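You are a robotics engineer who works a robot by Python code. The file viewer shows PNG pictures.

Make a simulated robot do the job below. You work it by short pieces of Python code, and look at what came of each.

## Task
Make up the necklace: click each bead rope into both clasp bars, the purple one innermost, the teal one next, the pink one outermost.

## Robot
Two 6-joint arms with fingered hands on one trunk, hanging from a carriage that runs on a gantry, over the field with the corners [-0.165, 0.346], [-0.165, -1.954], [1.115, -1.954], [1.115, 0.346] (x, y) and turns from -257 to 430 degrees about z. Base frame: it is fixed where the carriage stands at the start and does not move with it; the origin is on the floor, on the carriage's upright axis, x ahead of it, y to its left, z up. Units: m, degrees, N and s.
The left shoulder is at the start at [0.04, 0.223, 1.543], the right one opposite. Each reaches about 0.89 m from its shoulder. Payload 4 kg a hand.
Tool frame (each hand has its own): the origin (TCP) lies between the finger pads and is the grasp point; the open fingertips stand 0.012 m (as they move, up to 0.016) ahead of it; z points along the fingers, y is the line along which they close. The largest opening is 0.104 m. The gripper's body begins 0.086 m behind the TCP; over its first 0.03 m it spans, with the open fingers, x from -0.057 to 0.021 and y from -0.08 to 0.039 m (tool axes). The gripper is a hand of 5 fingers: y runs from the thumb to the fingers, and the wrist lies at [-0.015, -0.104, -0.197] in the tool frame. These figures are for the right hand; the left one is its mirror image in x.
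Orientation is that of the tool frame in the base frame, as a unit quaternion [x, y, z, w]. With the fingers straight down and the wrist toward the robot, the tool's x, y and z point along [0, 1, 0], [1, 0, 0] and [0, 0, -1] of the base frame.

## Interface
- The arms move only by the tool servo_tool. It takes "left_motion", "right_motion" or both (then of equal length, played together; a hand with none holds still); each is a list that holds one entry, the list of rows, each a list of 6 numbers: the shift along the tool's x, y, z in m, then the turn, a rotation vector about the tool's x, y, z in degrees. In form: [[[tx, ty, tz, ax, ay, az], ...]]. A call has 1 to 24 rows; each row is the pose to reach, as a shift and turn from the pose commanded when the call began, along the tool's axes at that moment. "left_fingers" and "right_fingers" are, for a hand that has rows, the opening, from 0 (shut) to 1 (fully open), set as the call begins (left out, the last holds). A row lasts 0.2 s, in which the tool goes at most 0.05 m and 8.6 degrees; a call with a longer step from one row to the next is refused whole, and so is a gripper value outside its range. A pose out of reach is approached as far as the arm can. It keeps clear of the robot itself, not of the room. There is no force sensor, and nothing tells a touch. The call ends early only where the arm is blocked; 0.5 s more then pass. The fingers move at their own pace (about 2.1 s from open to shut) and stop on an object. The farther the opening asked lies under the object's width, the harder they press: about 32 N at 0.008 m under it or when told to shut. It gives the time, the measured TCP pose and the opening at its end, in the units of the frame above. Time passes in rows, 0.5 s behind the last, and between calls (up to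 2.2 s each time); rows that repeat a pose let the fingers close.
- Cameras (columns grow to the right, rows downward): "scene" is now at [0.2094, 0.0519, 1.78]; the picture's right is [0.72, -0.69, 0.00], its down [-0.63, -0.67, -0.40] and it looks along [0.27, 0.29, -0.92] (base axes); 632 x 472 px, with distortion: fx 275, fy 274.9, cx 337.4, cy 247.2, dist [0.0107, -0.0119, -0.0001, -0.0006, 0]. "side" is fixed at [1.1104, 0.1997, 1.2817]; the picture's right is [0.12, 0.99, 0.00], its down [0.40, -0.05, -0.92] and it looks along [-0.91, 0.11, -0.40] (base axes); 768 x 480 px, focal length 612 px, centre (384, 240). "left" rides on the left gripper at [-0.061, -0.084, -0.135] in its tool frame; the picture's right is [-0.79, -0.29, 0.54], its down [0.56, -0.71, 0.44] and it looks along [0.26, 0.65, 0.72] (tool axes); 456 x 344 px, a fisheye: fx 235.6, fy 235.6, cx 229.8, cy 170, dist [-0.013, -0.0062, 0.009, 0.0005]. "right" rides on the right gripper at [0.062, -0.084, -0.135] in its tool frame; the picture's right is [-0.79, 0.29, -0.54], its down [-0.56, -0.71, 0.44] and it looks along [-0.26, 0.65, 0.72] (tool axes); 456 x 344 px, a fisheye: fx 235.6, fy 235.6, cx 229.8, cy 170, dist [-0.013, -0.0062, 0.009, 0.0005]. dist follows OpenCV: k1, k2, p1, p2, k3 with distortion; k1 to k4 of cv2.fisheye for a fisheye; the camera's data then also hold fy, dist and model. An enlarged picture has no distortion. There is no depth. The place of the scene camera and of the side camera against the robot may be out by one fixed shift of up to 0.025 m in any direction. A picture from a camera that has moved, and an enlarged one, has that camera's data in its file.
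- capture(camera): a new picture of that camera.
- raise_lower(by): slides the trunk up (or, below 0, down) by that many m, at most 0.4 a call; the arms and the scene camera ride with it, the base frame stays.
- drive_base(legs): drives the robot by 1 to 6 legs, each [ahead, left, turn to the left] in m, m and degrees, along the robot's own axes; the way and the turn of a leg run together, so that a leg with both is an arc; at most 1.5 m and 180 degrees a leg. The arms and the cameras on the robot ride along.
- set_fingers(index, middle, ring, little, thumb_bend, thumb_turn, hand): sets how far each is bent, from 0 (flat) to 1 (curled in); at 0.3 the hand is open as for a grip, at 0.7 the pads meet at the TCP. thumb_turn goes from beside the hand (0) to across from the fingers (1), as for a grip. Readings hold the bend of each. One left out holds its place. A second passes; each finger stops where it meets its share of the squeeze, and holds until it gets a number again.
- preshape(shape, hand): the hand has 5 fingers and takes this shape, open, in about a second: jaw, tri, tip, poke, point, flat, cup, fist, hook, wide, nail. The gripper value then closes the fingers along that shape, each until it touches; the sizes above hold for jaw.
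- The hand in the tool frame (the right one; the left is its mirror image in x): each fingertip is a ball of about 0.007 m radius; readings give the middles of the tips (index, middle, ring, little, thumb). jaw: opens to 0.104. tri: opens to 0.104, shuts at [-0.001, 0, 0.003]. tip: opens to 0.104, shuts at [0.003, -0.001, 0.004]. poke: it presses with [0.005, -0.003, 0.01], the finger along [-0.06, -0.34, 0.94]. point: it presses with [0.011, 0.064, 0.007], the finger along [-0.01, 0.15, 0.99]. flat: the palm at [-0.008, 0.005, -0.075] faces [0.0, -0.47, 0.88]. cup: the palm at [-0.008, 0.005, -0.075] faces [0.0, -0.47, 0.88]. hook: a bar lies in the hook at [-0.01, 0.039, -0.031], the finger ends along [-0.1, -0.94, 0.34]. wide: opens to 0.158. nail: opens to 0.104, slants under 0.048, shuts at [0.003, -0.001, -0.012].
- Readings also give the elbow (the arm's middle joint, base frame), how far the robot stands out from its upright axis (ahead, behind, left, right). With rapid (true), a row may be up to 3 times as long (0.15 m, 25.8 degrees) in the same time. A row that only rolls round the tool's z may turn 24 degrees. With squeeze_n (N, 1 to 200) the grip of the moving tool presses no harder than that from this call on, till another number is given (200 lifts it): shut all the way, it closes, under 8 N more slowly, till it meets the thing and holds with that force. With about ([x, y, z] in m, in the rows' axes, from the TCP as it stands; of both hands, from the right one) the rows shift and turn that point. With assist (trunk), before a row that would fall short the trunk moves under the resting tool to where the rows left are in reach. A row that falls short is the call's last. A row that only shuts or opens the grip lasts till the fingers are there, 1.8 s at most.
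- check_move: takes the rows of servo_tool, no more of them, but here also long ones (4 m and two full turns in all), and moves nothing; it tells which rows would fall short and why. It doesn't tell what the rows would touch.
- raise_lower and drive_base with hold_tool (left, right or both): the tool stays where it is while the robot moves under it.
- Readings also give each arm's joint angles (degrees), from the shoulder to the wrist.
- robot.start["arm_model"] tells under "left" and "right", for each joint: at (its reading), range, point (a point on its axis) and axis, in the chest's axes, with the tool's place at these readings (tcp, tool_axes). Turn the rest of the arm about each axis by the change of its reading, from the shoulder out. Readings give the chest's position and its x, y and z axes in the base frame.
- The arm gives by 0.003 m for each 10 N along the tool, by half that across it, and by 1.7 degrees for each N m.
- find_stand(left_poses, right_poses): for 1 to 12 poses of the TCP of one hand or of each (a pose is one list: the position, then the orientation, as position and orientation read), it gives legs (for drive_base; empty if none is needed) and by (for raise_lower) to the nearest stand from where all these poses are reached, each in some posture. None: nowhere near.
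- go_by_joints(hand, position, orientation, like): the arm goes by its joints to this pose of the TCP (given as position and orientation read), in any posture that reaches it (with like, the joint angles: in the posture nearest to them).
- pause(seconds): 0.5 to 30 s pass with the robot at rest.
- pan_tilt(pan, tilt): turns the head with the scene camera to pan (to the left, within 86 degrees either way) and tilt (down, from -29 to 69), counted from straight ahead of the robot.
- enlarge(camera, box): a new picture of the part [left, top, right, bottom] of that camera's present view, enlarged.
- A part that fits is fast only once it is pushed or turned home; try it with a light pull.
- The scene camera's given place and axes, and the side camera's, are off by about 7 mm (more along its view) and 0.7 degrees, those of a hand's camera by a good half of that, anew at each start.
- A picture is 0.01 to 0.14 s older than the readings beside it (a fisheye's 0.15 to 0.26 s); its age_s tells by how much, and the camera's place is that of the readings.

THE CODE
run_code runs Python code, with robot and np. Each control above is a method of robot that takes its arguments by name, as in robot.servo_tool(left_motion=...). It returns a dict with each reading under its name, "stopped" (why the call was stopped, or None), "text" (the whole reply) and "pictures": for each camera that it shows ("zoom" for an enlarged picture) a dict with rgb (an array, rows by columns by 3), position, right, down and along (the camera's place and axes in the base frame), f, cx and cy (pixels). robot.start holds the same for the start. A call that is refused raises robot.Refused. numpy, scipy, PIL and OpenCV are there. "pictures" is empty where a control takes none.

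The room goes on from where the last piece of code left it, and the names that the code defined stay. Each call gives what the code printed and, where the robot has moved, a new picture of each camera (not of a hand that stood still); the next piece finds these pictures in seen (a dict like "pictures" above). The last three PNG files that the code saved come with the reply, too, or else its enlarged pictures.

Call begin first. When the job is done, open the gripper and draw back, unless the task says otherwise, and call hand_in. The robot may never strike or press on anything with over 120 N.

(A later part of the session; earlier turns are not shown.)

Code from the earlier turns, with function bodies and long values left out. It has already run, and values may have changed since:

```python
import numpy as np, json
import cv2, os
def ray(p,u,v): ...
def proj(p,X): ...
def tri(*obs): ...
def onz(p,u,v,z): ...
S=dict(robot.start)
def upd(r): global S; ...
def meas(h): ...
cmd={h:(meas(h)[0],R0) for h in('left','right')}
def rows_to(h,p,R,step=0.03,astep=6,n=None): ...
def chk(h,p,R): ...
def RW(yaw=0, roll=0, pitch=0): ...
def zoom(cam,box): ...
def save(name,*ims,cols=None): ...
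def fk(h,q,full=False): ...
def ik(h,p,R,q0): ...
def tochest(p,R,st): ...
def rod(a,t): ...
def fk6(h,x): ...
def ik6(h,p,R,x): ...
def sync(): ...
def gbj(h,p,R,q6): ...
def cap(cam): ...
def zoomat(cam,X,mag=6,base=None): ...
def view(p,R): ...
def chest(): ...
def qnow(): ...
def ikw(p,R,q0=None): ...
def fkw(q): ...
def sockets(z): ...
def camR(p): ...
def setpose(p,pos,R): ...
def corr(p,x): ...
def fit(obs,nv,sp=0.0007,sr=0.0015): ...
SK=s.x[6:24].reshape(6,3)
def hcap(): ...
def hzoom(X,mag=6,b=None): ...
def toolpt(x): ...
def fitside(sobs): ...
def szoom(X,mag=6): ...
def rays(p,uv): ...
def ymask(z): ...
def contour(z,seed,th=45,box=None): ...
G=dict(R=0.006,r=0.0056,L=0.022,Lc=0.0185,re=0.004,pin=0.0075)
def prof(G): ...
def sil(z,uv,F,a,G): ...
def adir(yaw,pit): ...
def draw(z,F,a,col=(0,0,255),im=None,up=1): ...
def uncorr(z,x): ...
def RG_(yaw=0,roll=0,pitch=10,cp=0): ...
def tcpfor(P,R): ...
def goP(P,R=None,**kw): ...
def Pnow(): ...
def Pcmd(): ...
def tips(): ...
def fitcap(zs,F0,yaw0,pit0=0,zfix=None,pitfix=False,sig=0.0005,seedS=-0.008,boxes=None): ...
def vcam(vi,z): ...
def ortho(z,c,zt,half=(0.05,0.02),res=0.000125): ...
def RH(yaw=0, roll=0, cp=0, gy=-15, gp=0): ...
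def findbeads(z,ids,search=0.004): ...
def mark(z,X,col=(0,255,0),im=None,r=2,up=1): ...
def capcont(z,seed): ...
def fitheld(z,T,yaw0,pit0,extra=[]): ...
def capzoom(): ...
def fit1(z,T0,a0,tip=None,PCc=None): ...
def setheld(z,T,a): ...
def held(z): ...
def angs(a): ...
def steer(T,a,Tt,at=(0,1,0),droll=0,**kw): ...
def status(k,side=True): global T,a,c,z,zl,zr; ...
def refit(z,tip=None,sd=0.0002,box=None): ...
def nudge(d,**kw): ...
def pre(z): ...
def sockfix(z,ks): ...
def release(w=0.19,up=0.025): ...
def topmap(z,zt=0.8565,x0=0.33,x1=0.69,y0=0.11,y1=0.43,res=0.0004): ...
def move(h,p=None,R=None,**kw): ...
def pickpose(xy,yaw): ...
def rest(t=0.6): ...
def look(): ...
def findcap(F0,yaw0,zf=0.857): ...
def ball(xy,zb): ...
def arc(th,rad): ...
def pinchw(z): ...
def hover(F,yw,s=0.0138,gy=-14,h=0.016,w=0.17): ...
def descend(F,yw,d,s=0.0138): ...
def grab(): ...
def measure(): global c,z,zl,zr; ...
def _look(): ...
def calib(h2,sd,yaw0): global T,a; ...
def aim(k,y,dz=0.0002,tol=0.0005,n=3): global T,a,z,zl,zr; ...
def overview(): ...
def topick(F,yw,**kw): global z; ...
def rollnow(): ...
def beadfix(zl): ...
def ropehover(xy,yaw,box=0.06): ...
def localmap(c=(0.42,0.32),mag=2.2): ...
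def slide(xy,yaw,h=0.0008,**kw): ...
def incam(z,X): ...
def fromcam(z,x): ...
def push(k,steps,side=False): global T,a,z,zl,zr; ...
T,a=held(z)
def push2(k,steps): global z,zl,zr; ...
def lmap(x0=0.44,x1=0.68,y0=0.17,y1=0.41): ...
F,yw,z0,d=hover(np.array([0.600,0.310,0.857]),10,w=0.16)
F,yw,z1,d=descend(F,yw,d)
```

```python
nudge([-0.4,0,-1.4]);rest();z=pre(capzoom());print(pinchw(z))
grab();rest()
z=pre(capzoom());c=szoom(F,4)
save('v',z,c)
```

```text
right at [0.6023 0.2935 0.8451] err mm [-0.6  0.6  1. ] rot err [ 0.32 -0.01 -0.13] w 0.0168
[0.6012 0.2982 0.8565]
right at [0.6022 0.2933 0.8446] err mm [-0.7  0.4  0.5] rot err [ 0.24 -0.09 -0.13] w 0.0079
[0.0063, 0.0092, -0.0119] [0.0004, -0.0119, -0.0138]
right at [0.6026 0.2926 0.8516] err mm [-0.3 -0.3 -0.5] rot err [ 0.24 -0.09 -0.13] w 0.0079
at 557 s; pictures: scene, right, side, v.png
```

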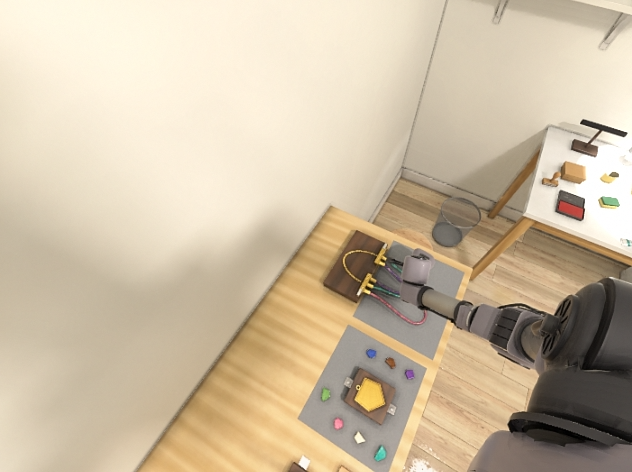

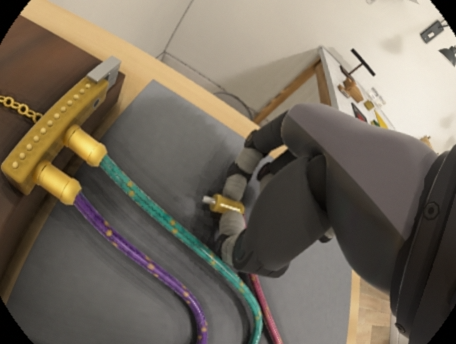

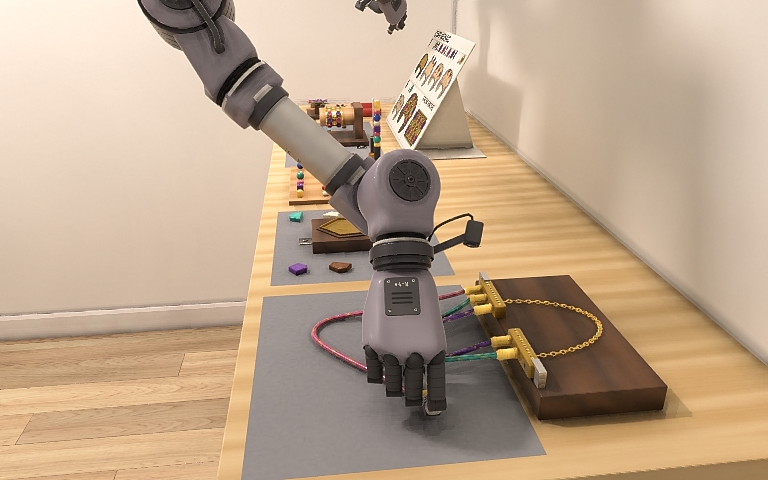

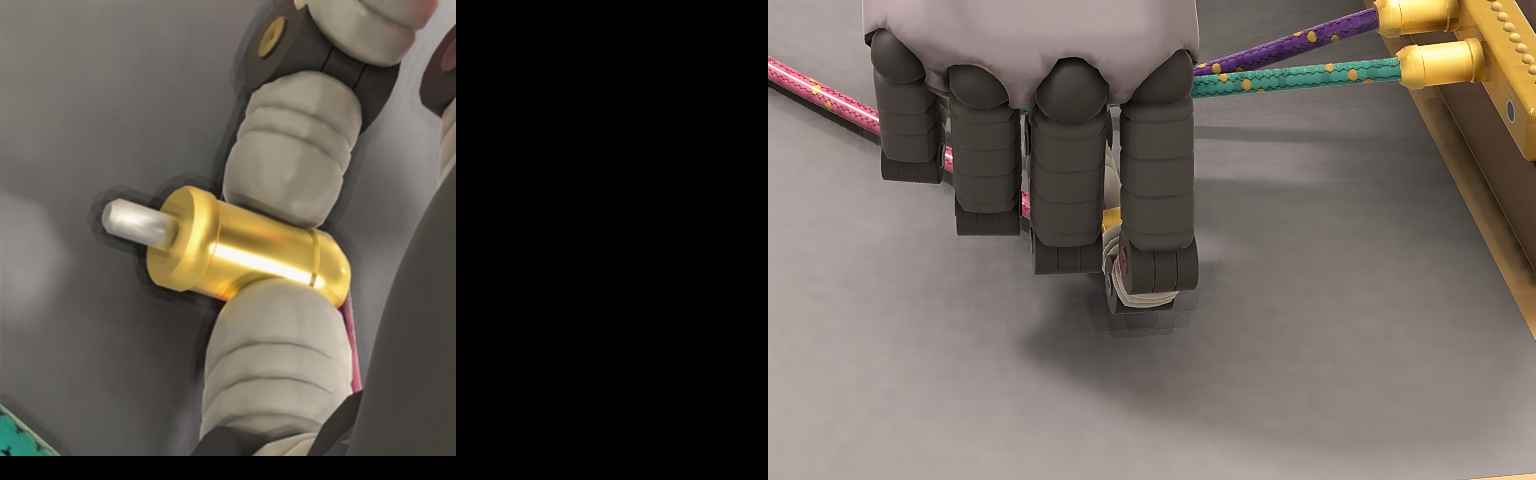

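```python
goP([0.635,0.305,0.872],RH(0,0),step=0.005,astep=3,squeeze_n=8,fingers=0)
goP([0.645,0.345,0.885],RH(-10,-3),step=0.004,astep=3)
goP([0.615,0.35,0.905],RH(-16,-6),step=0.003,astep=3)
move('right',squeeze_n=12,fingers=0,hold=2)
measure()
```

```text
right at [0.6344 0.2998 0.8603] err mm [-1.5 -0.8 -0.2] rot err [0.41 0.03 0.05] w 0.0067
right at [0.6444 0.3406 0.8752] err mm [-0.1 -0.   1.7] rot err [ 0.04 -0.01 -0.16] w 0.0066
right at [0.6124 0.346  0.895 ] err mm [-1.1  0.1  1.5] rot err [ 0.23 -0.23  0.28] w 0.0066
right at [0.6127 0.3462 0.895 ] err mm [-0.8  0.3  1.5] rot err [ 0.23 -0.23  0.28] w 0.0052
beads L0 R12 shift [ 0.29 -0.44 -1.25] [-0.01 -0.02  0.02] rms mm 0.04
at 565 s; pictures: scene, right, side, v.png
```

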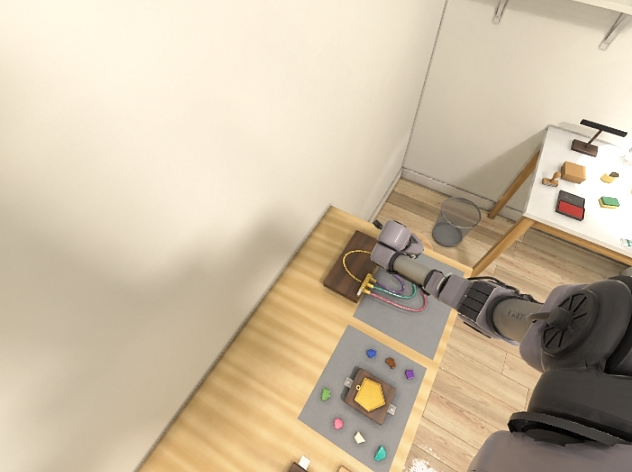

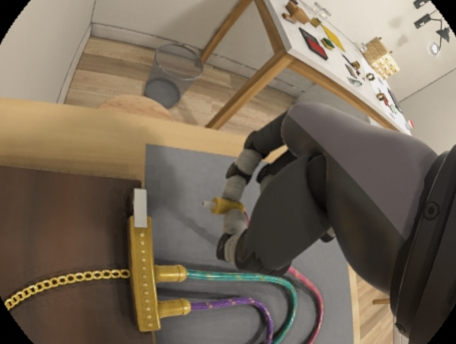

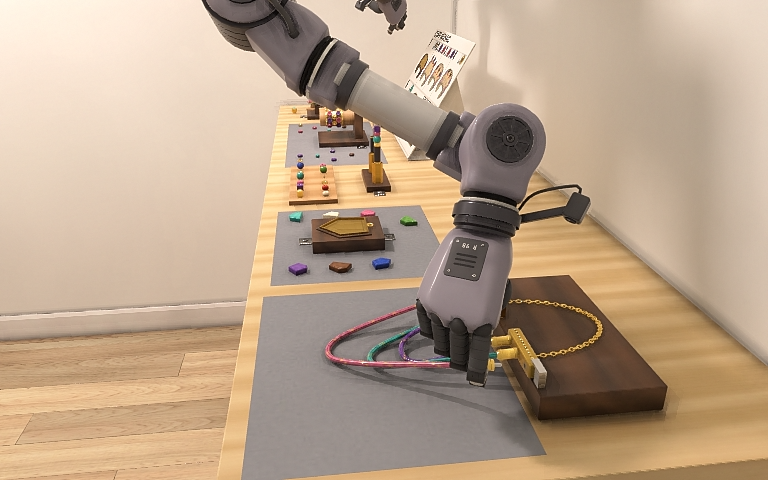

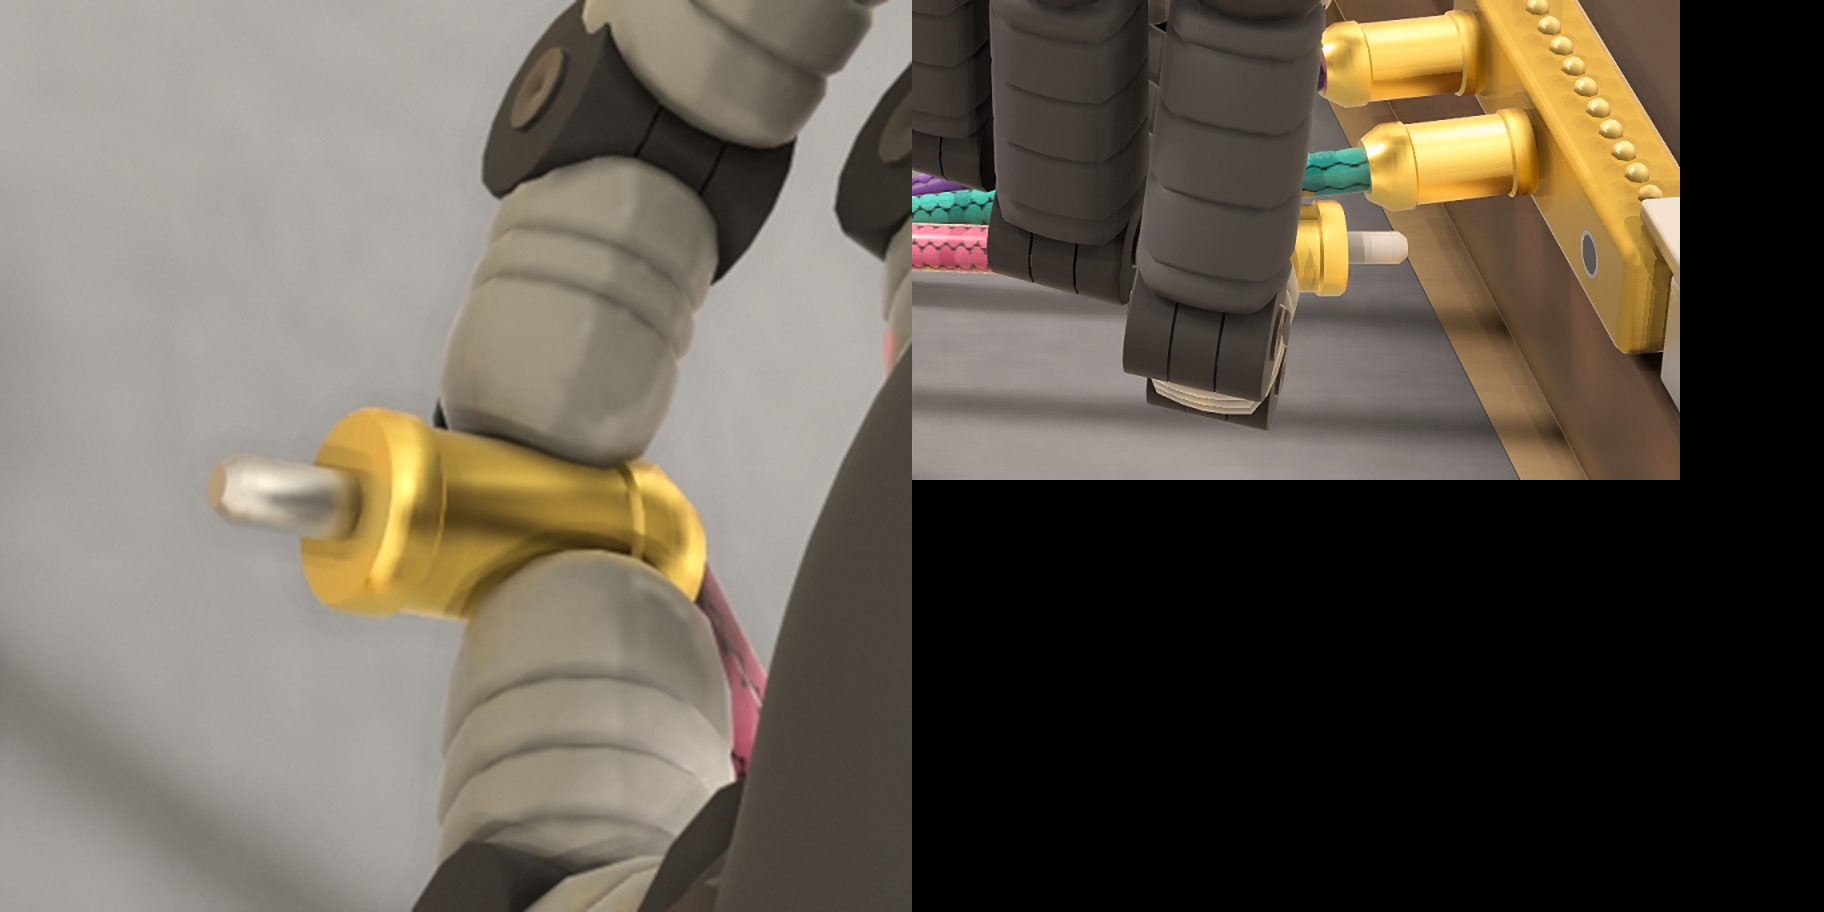

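```python
calib((216,490),(496,246),-10);print(angs(a),rollnow())
```

```text
tip [0.6177 0.3718 0.9061] [0.4159 0.4159]
yaw,pitch [-8.3 -2.5] dT [ 0.02 -0.03  0.04] inl 0.59
in cam [-0.0174  0.0217  0.15  ] [-0.8727 -0.2153 -0.4382] axis to pinch mm [ 0.9 -0.1  0.2] s -13.2
[-8.3 -2.5] -6.000407769170248
at 565 s; pictures: w.png
```

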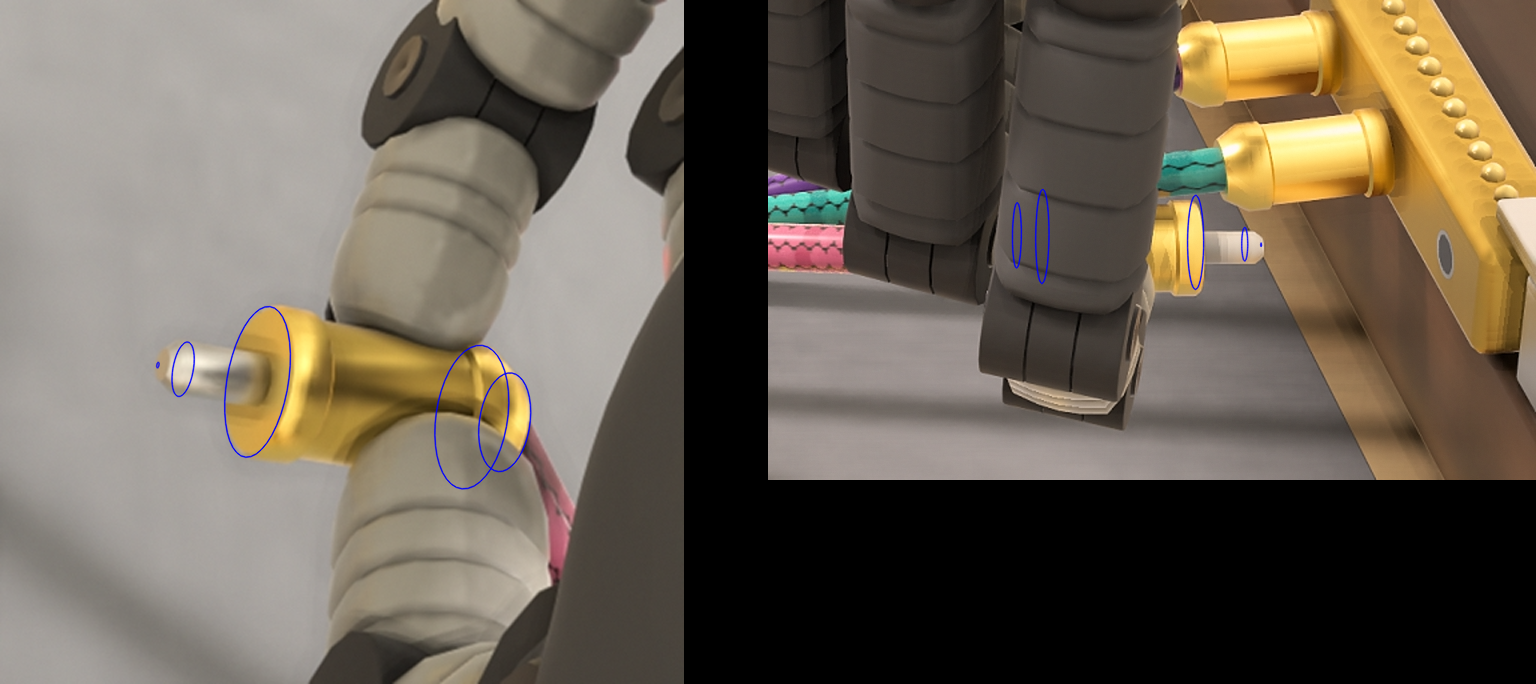

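```python
a=adir(np.radians(-6.3),np.radians(0.5));setheld(z,T,a)
k=5
steer(T,a,SK[k]+[0,-0.022,0.008],droll=-33-rollnow(),step=0.005,astep=3)
status(k)
```

```text
right at [0.5917 0.3556 0.8884] err mm [-0.1  0.9  2.4] rot err [ 0.45  0.31 -0.09] w 0.0049
beads L10 R11 shift [0.79 0.57 1.57] [ 0.01  0.12 -0.  ] rms mm 0.08
tip-socket mm [ -1.4 -20.6   8. ] angles [-0.2 -0. ] w 0.0049
at 569 s; pictures: scene, right, side, v.png
```

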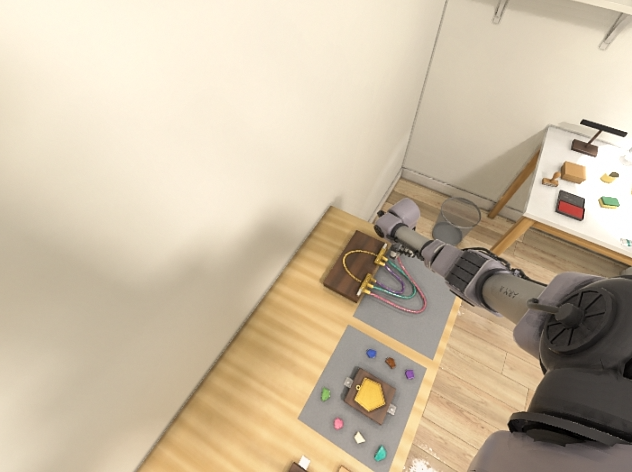

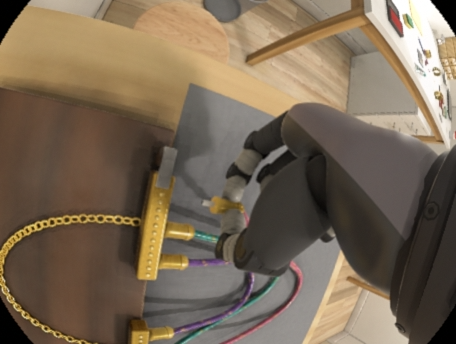

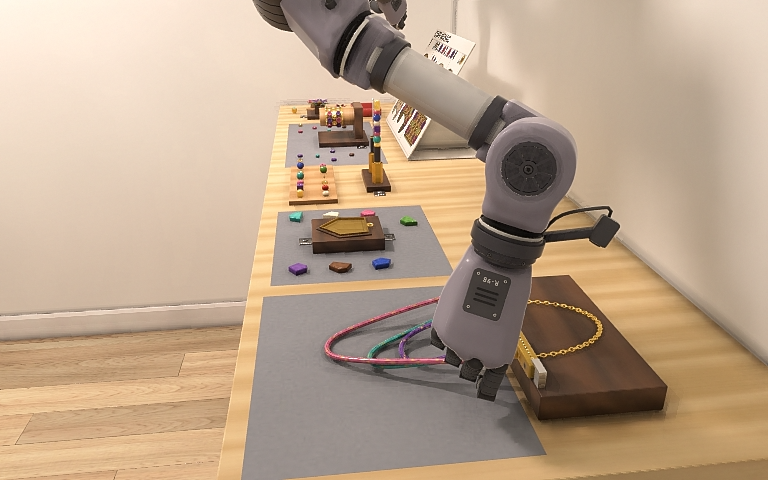

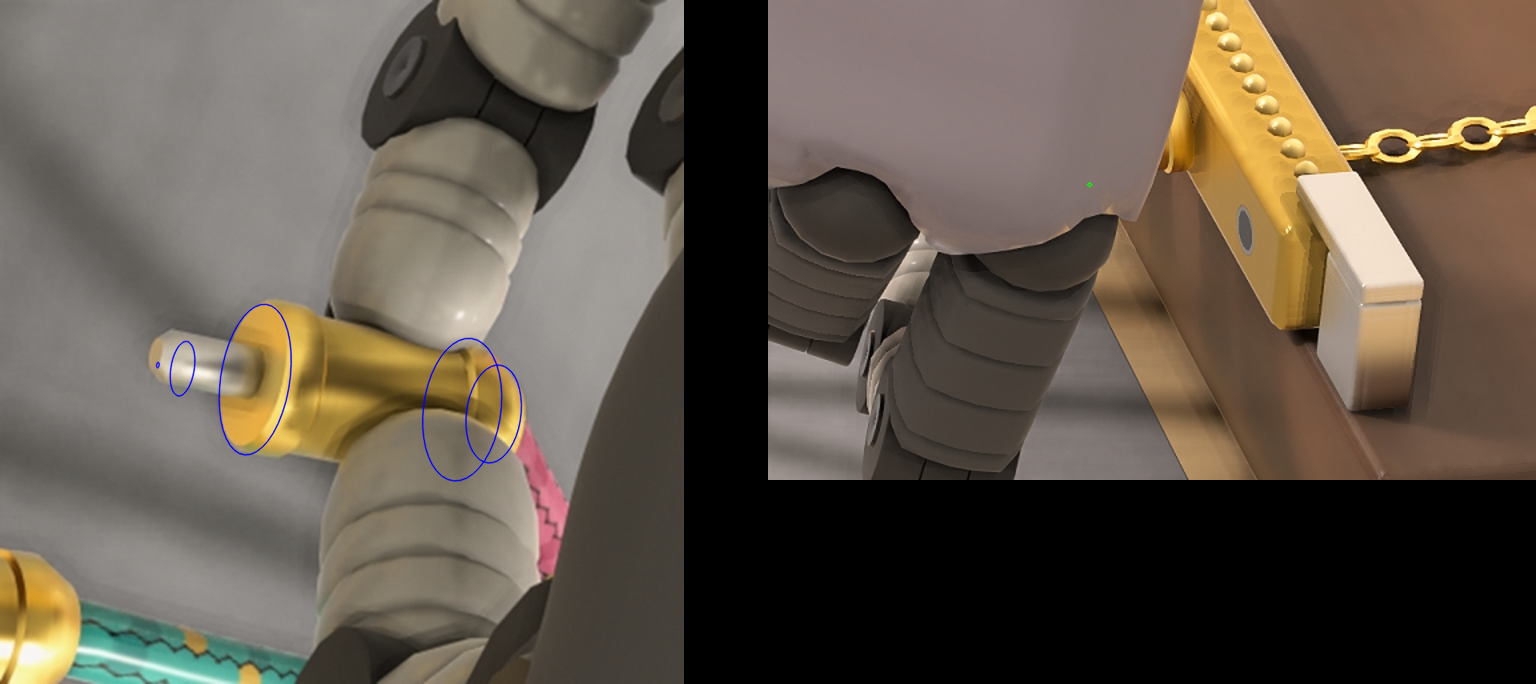

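```python
steer(T,a,SK[k]+[0,-0.008,0.0005],step=0.003)
z,zl,zr,ob=look();T,a=held(z);print(((T-SK[k])*1e3).round(1),angs(a),S['right_width'])
save('v',cv2.resize(z['rgb'],None,fx=2,fy=2,interpolation=cv2.INTER_CUBIC),mark(z,SK[k],(255,0,0),draw(z,T-G['pin']*a,a,up=1.5),up=1.5))
```

```text
right at [0.5925 0.3681 0.8807] err mm [-0.8  0.9  2.3] rot err [ 0.3   0.23 -0.32] w 0.0049
beads L6 R4 shift [0.69 0.74 0.49] [0.02 0.04 0.01] rms mm 0.05
[ 0.7 -8.1  0.7] [-0.2 -0. ] 0.0049
at 571 s; pictures: scene, right, side, v.png
```

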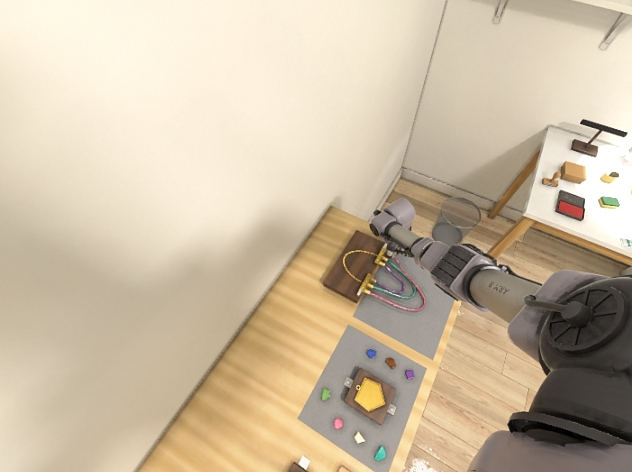

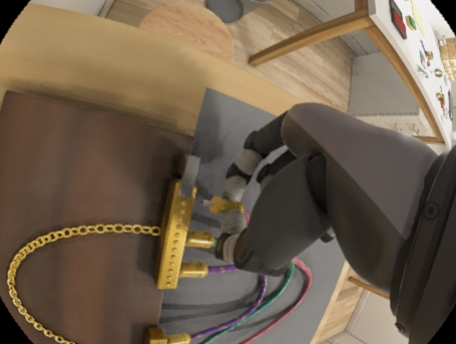

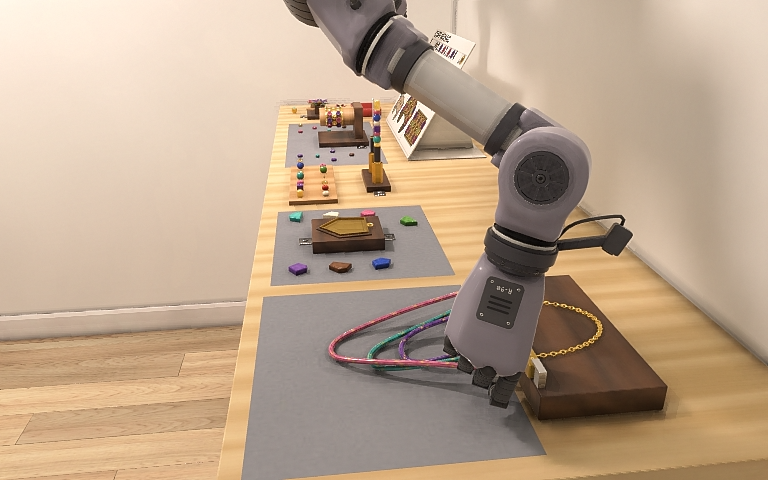

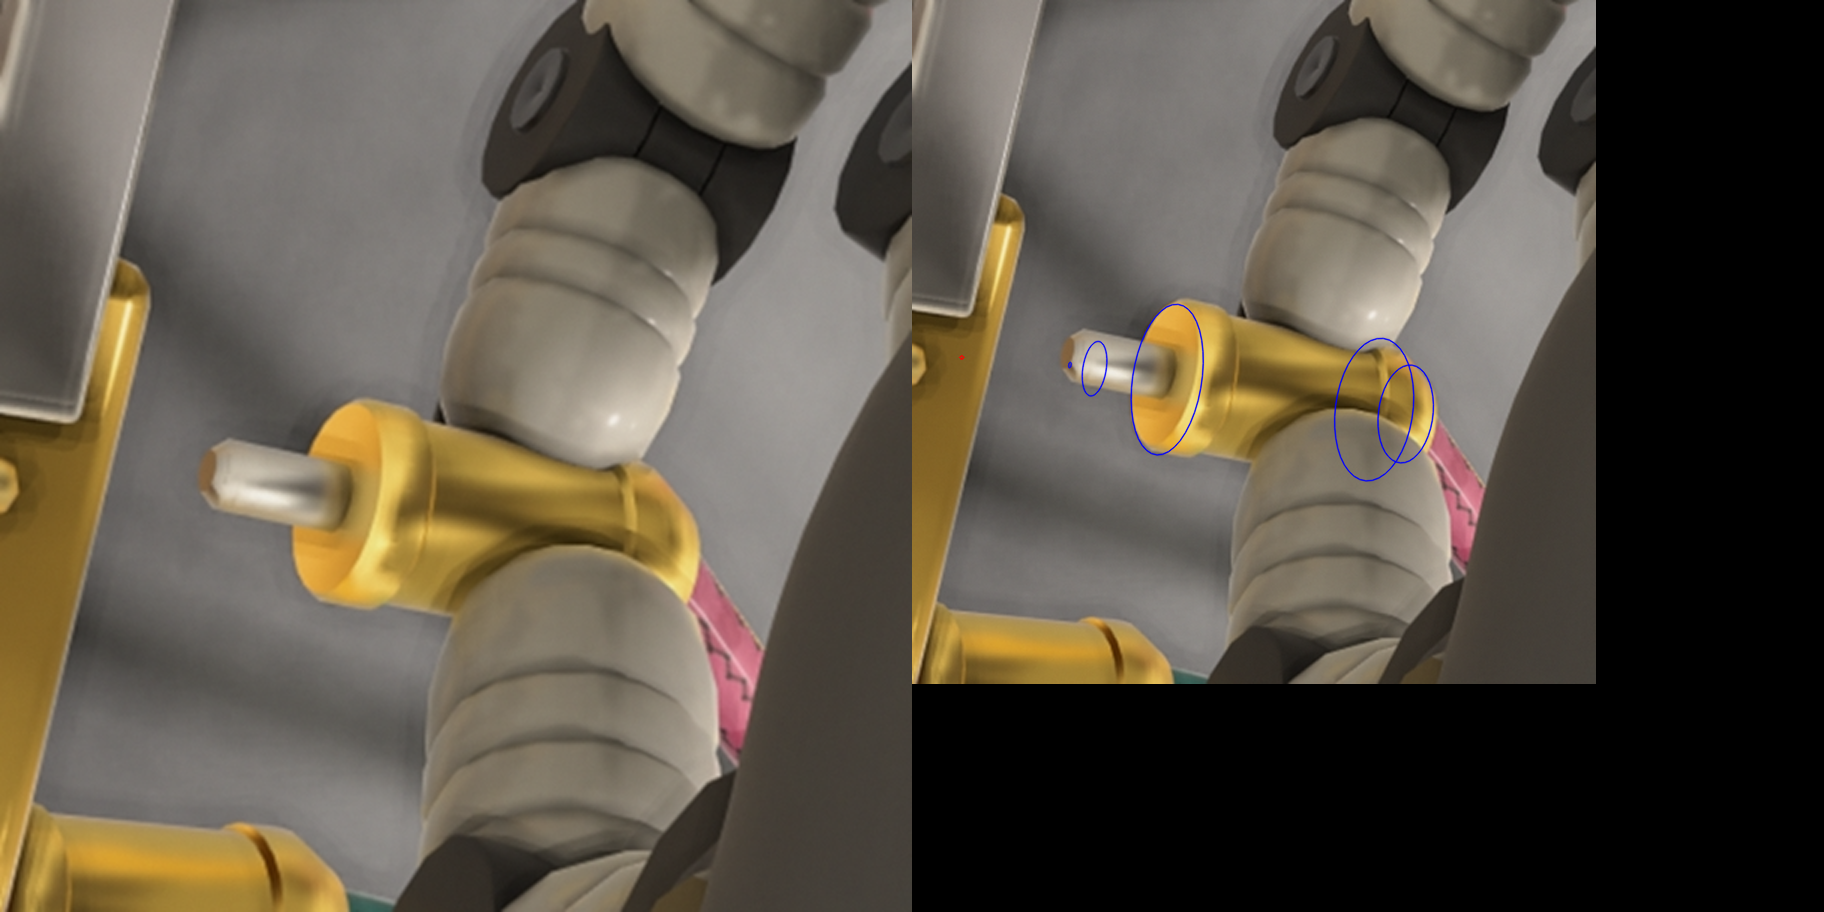

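```python
o,dr=ray(z,208/2-.25,470/2-.25);rg=np.linalg.norm(T-o)+0.0004
T,a=fitheld(z,o+dr*rg,-3,0);print(((T-SK[k])*1e3).round(1),angs(a))
i0=draw(z,T-G['pin']*a,a,up=1.5)
ya=angs(a);a=adir(np.radians(ya[0]),0.0);setheld(z,T,a)
steer(T,a,SK[k]+[0,-0.005,0.0002],step=0.002)
z,zl,zr,ob=look();T,a=held(z);print(((T-SK[k])*1e3).round(1),angs(a),S['right_width'])
aim(k,-0.002,dz=0.0003)
save('v',i0,mark(z,SK[k],(255,0,0),draw(z,T-G['pin']*a,a,up=1.5),up=1.5))
```

```text
yaw,pitch [-2.9 -3.7] dT [0.01 0.04 0.01] inl 0.6
[ 1.4 -8.   0.1] [-2.9 -3.7]
right at [0.5923 0.3698 0.8788] err mm [-1.  -0.1  0.3] rot err [ 0.33 -0.02 -0.28] w 0.0049
beads L7 R3 shift [ 0.73 -0.27 -0.13] [-0.01 -0.03 -0.01] rms mm 0.05
[ 0.  -6.1 -0.4] [ 0.2 -0.2] 0.0049
beads L7 R5 shift [ 1.12 -0.17 -0.22] [-0.    0.02  0.06] rms mm 0.08
  tip-socket [-0.3 -2.3  0.1] [ 0.2 -0.1]
at 573 s; pictures: scene, right, side, v.png
```

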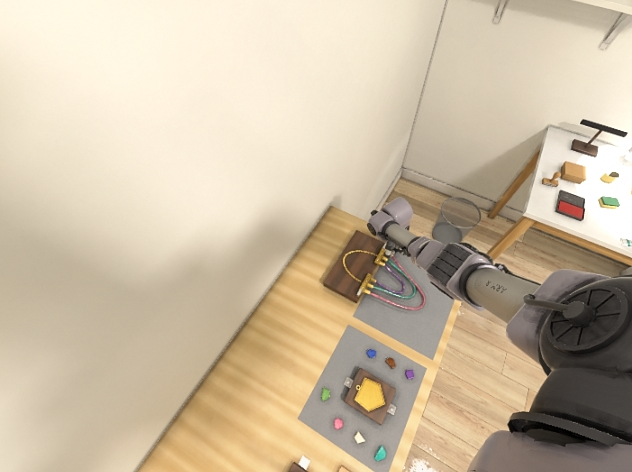

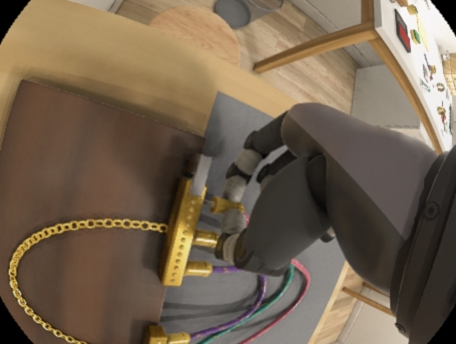

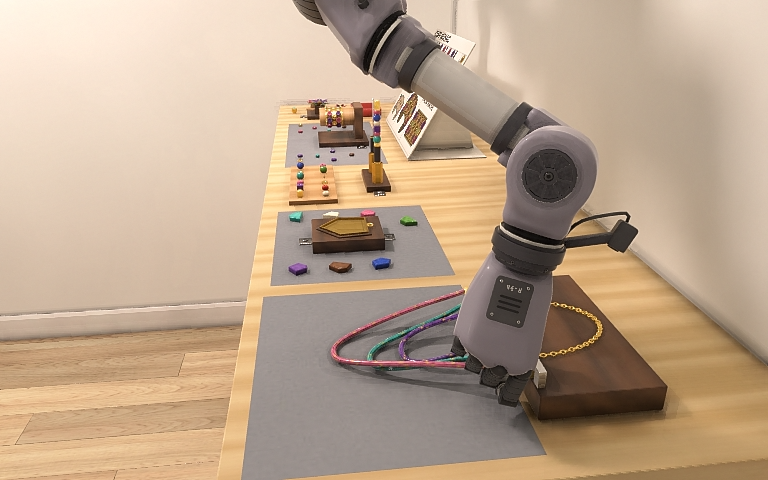

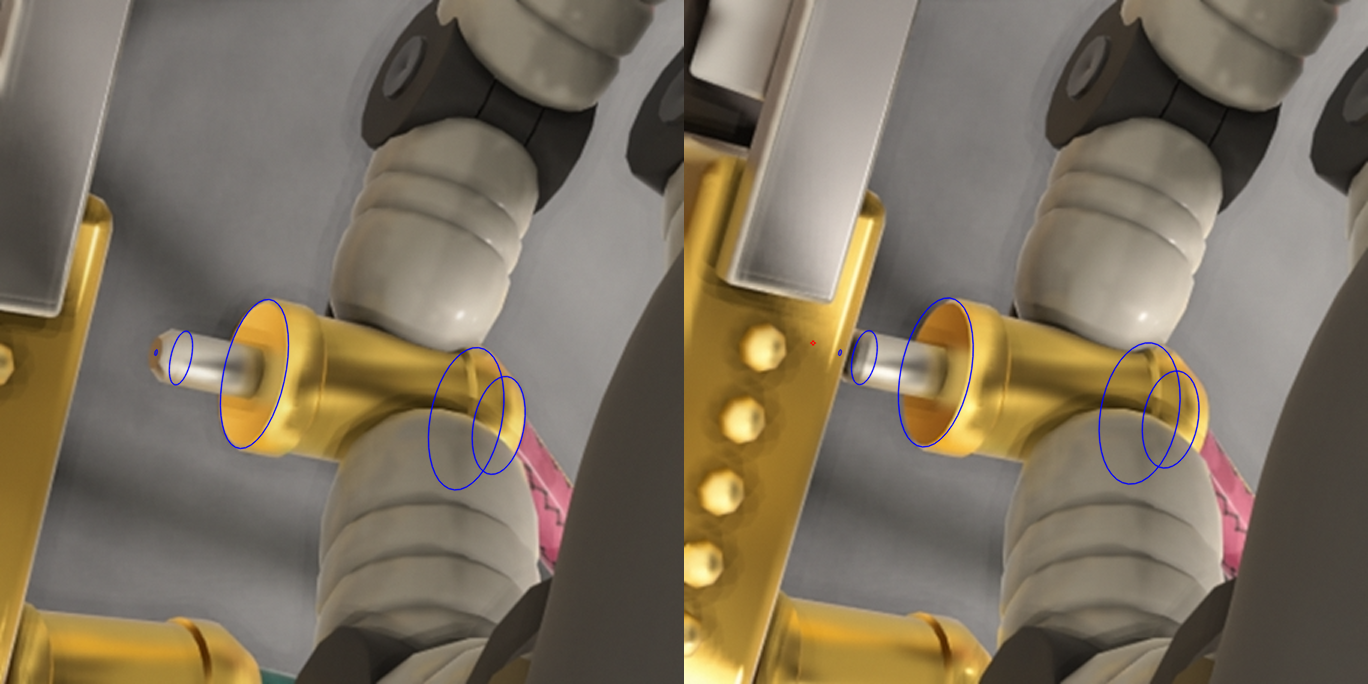

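```python
push(k,[[0.2,4,0.1],[0,2,0]]);print(S['right_width'])
```

```text
right at [0.5932 0.3763 0.88  ] err mm [-0.2 -1.7  0.7] rot err [ 0.38 -0.01 -0.13] w 0.005
beads L6 R5 shift [-0.32 -0.11  0.63] [-0.01 -0.01 -0.11] rms mm 0.05
  model tip [-0.3  0.8 -0.2] lag -1.6
right at [0.5942 0.3774 0.8795] err mm [ 0.8 -2.6  0.2] rot err [ 0.29  0.1  -0.2 ] w 0.0049
beads L6 R3 shift [ 0.2  -0.29  0.71] [-0.02  0.02 -0.04] rms mm 0.05
  model tip [ 0.4  2.1 -0.4] lag -2.6
0.0049
at 576 s; pictures: scene, right, side, v.png
```

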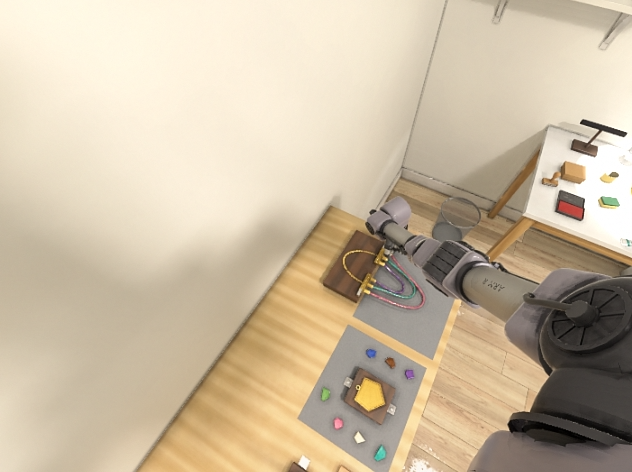

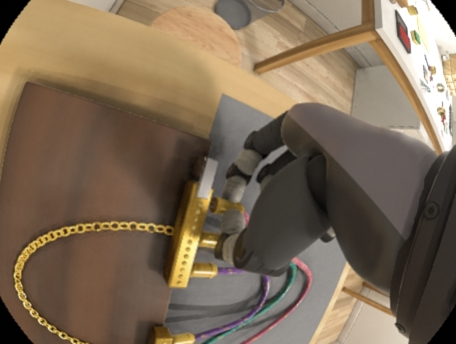

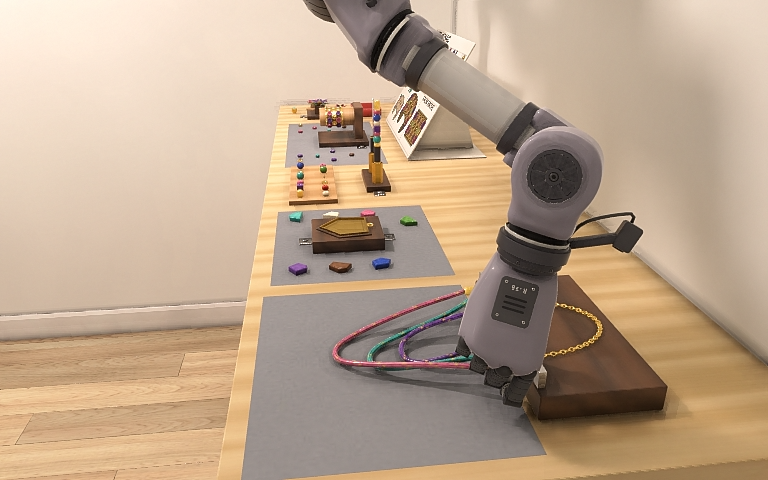

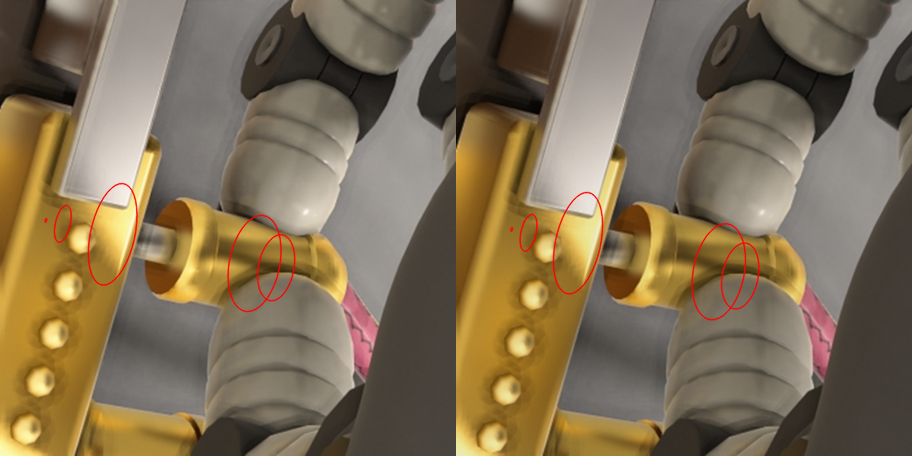

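```python
push(k,[[-0.6,2.5,0],[0,2.5,0]]);print(S['right_width'])
```

```text
right at [0.5938 0.3782 0.8799] err mm [ 1.  -4.3  0.6] rot err [ 0.01  0.14 -0.02] w 0.0049
beads L6 R5 shift [ 0.54  0.16 -1.22] [ 0.02 -0.05 -0.01] rms mm 0.08
  model tip [ 0.2  2.8 -0.3] lag -4.2
right at [0.5952 0.3809 0.8814] err mm [ 2.4 -4.1  2.1] rot err [ 0.03  0.04 -0.19] w 0.0045
beads L6 R3 shift [ 0.77 -0.39  0.27] [-0.02 -0.03 -0.04] rms mm 0.05
  model tip [1.  5.1 0.3] lag -4.1
0.0045
at 579 s; pictures: scene, side, v.png
```

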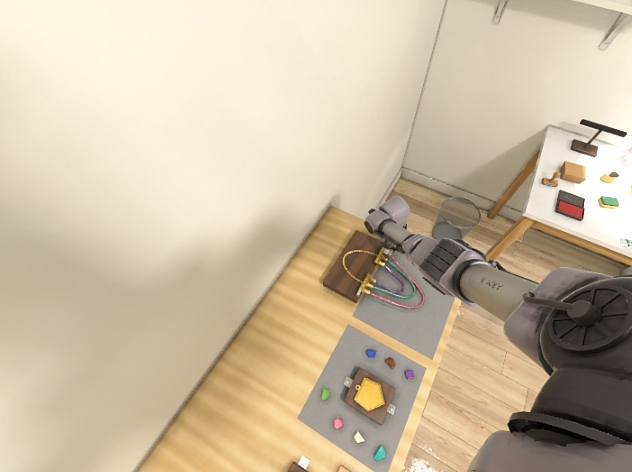

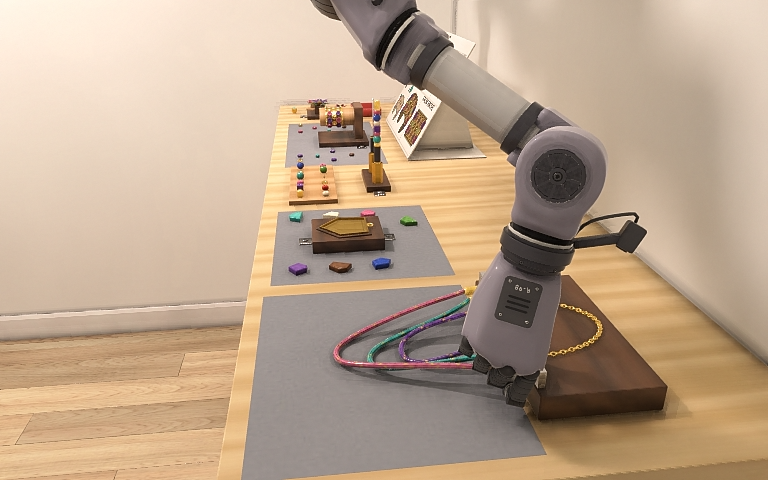

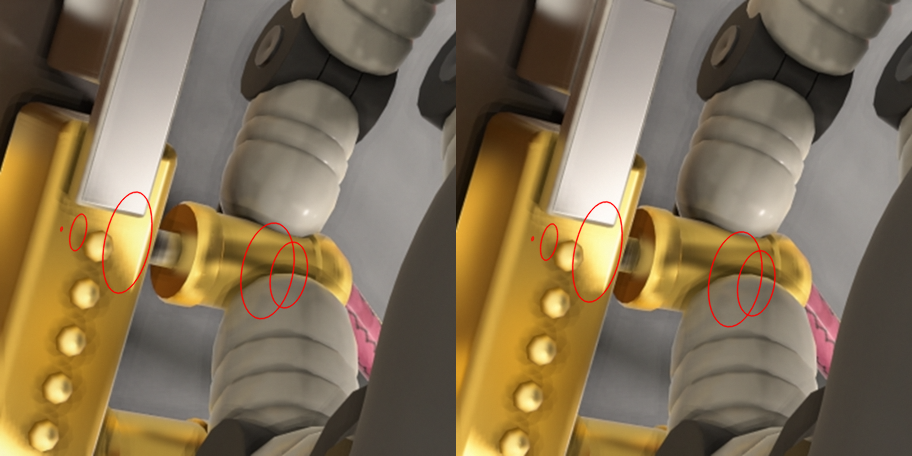

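```python
push(k,[[-1.0,2,-0.4],[-0.3,2,0]]);print(S['right_width'])
```

```text
right at [0.5944 0.3835 0.8794] err mm [ 2.6 -3.5  0.5] rot err [ 0.15  0.03 -0.32] w 0.0045
beads L6 R0 shift [ 0.63 -0.76  0.26] [-0.03  0.01  0.03] rms mm 0.05
  model tip [ 0.2  8.5 -0.4] lag -3.4
right at [0.5921 0.3836 0.8785] err mm [ 0.6 -5.4 -0.4] rot err [ 0.15  0.03 -0.32] w 0.0045
beads L6 R3 shift [ 1.12 -0.29  1.02] [-0.02  0.01 -0.01] rms mm 0.05
  model tip [ 0.   9.4 -0.3] lag -5.4
0.0045
at 582 s; pictures: scene, right, side, v.png
```

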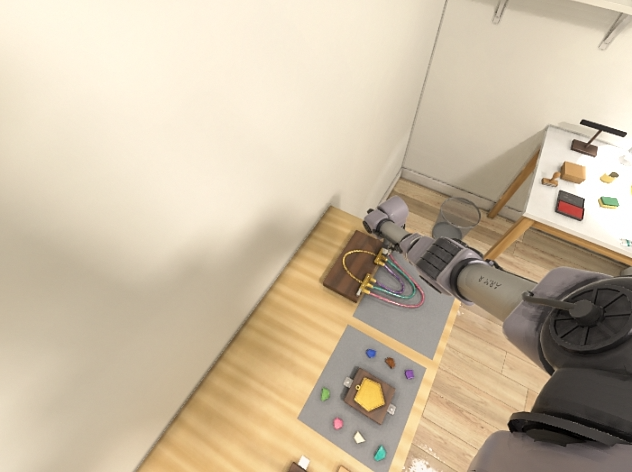

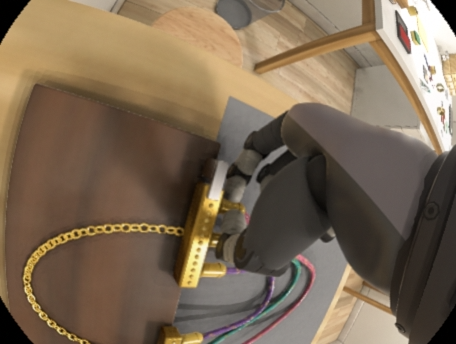

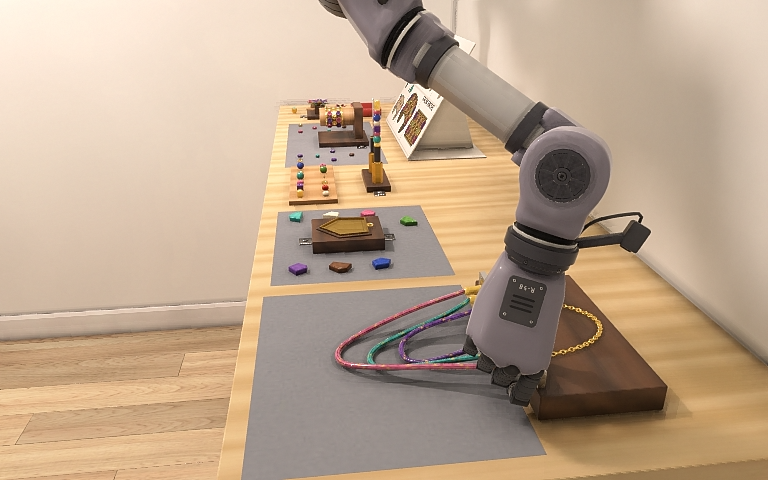

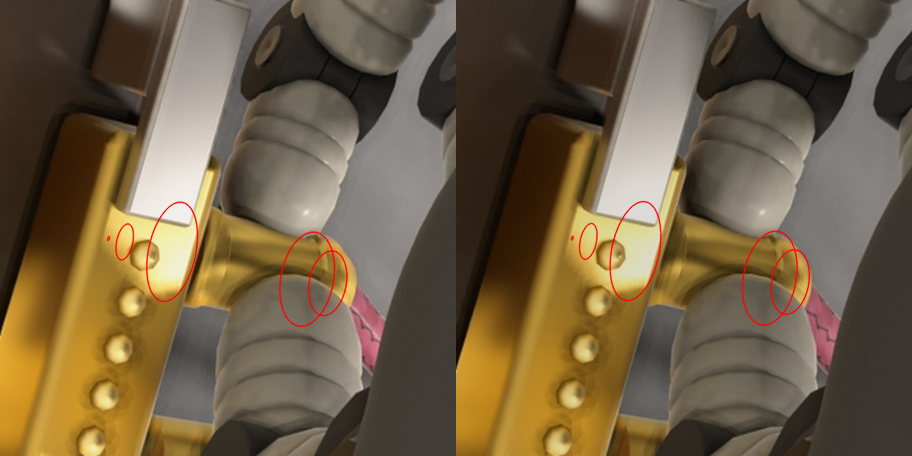

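```python
push(k,[[0,-8,0],[0,-3.5,0]]);print(S['right_width'])
```

```text
right at [0.5919 0.3828 0.8811] err mm [0.4 1.8 2.2] rot err [0.39 0.25 0.03] w 0.0048
beads L7 R0 shift [ 0.04  0.1  -0.08] [0.   0.01 0.02] rms mm 0.09
  model tip [-1.4  6.9  0.5] lag 1.7
right at [0.5927 0.3822 0.8819] err mm [1.2 4.7 3. ] rot err [ 0.51  0.07 -0.  ] w 0.0057
beads L7 R3 shift [ 0.24  0.06 -0.03] [ 0.   -0.01 -0.03] rms mm 0.04
  model tip [-1.1  6.2  1.2] lag 4.6
0.0058
at 585 s; pictures: scene, right, side, v.png
```

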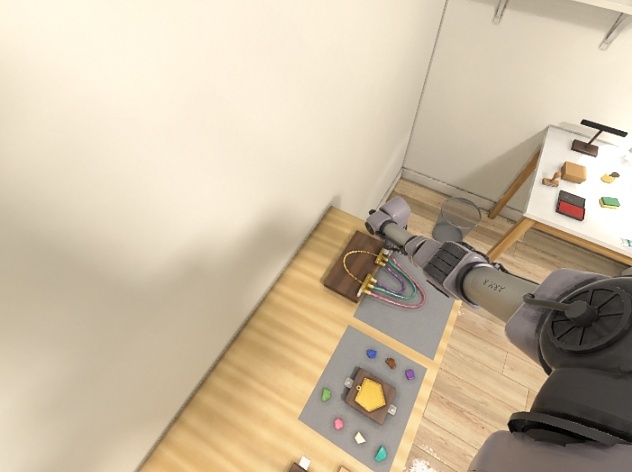

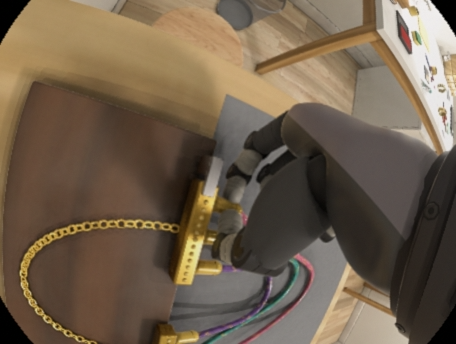

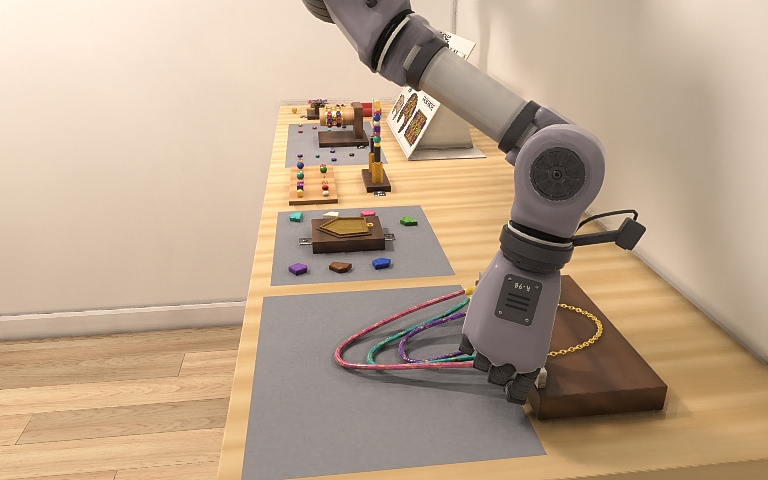

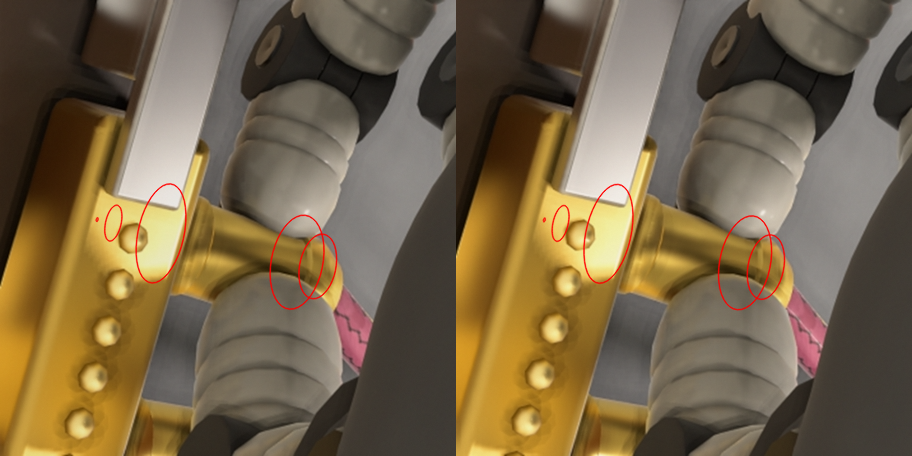

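```python
nudge([0,3.5,1]);release(w=0.17)
p,R=cmd['right'];move('right',p+[0.01,-0.02,0.04],step=0.012)
m,b=overview()
save('v',m)
c1=szoom(SK[1]+[0,-0.01,0],8);c2=szoom(SK[4]+[0,-0.01,0],7)
save('w',c1,c2,szoom([0.51,0.33,0.87],2.4),cols=2)
```

```text
right at [0.592  0.3814 0.8819] err mm [0.5 0.4 2. ] rot err [ 0.27  0.2  -0.03] w 0.0056
right at [0.5931 0.3801 0.882 ] err mm [ 1.6 -0.9  2.1] rot err [ 0.23  0.02 -0.08] w 0.0184
right at [0.6052 0.3761 0.901 ] err mm [ 0.1 -0.4  0.1] rot err [ 0.16  0.11 -0.06] w 0.0183
right at [0.6144 0.357  0.9427] err mm [-0.7  0.5  1.8] rot err [ 0.23  0.02 -0.08] w 0.0183
at 594 s; pictures: scene, right, side, v.png, w.png
```

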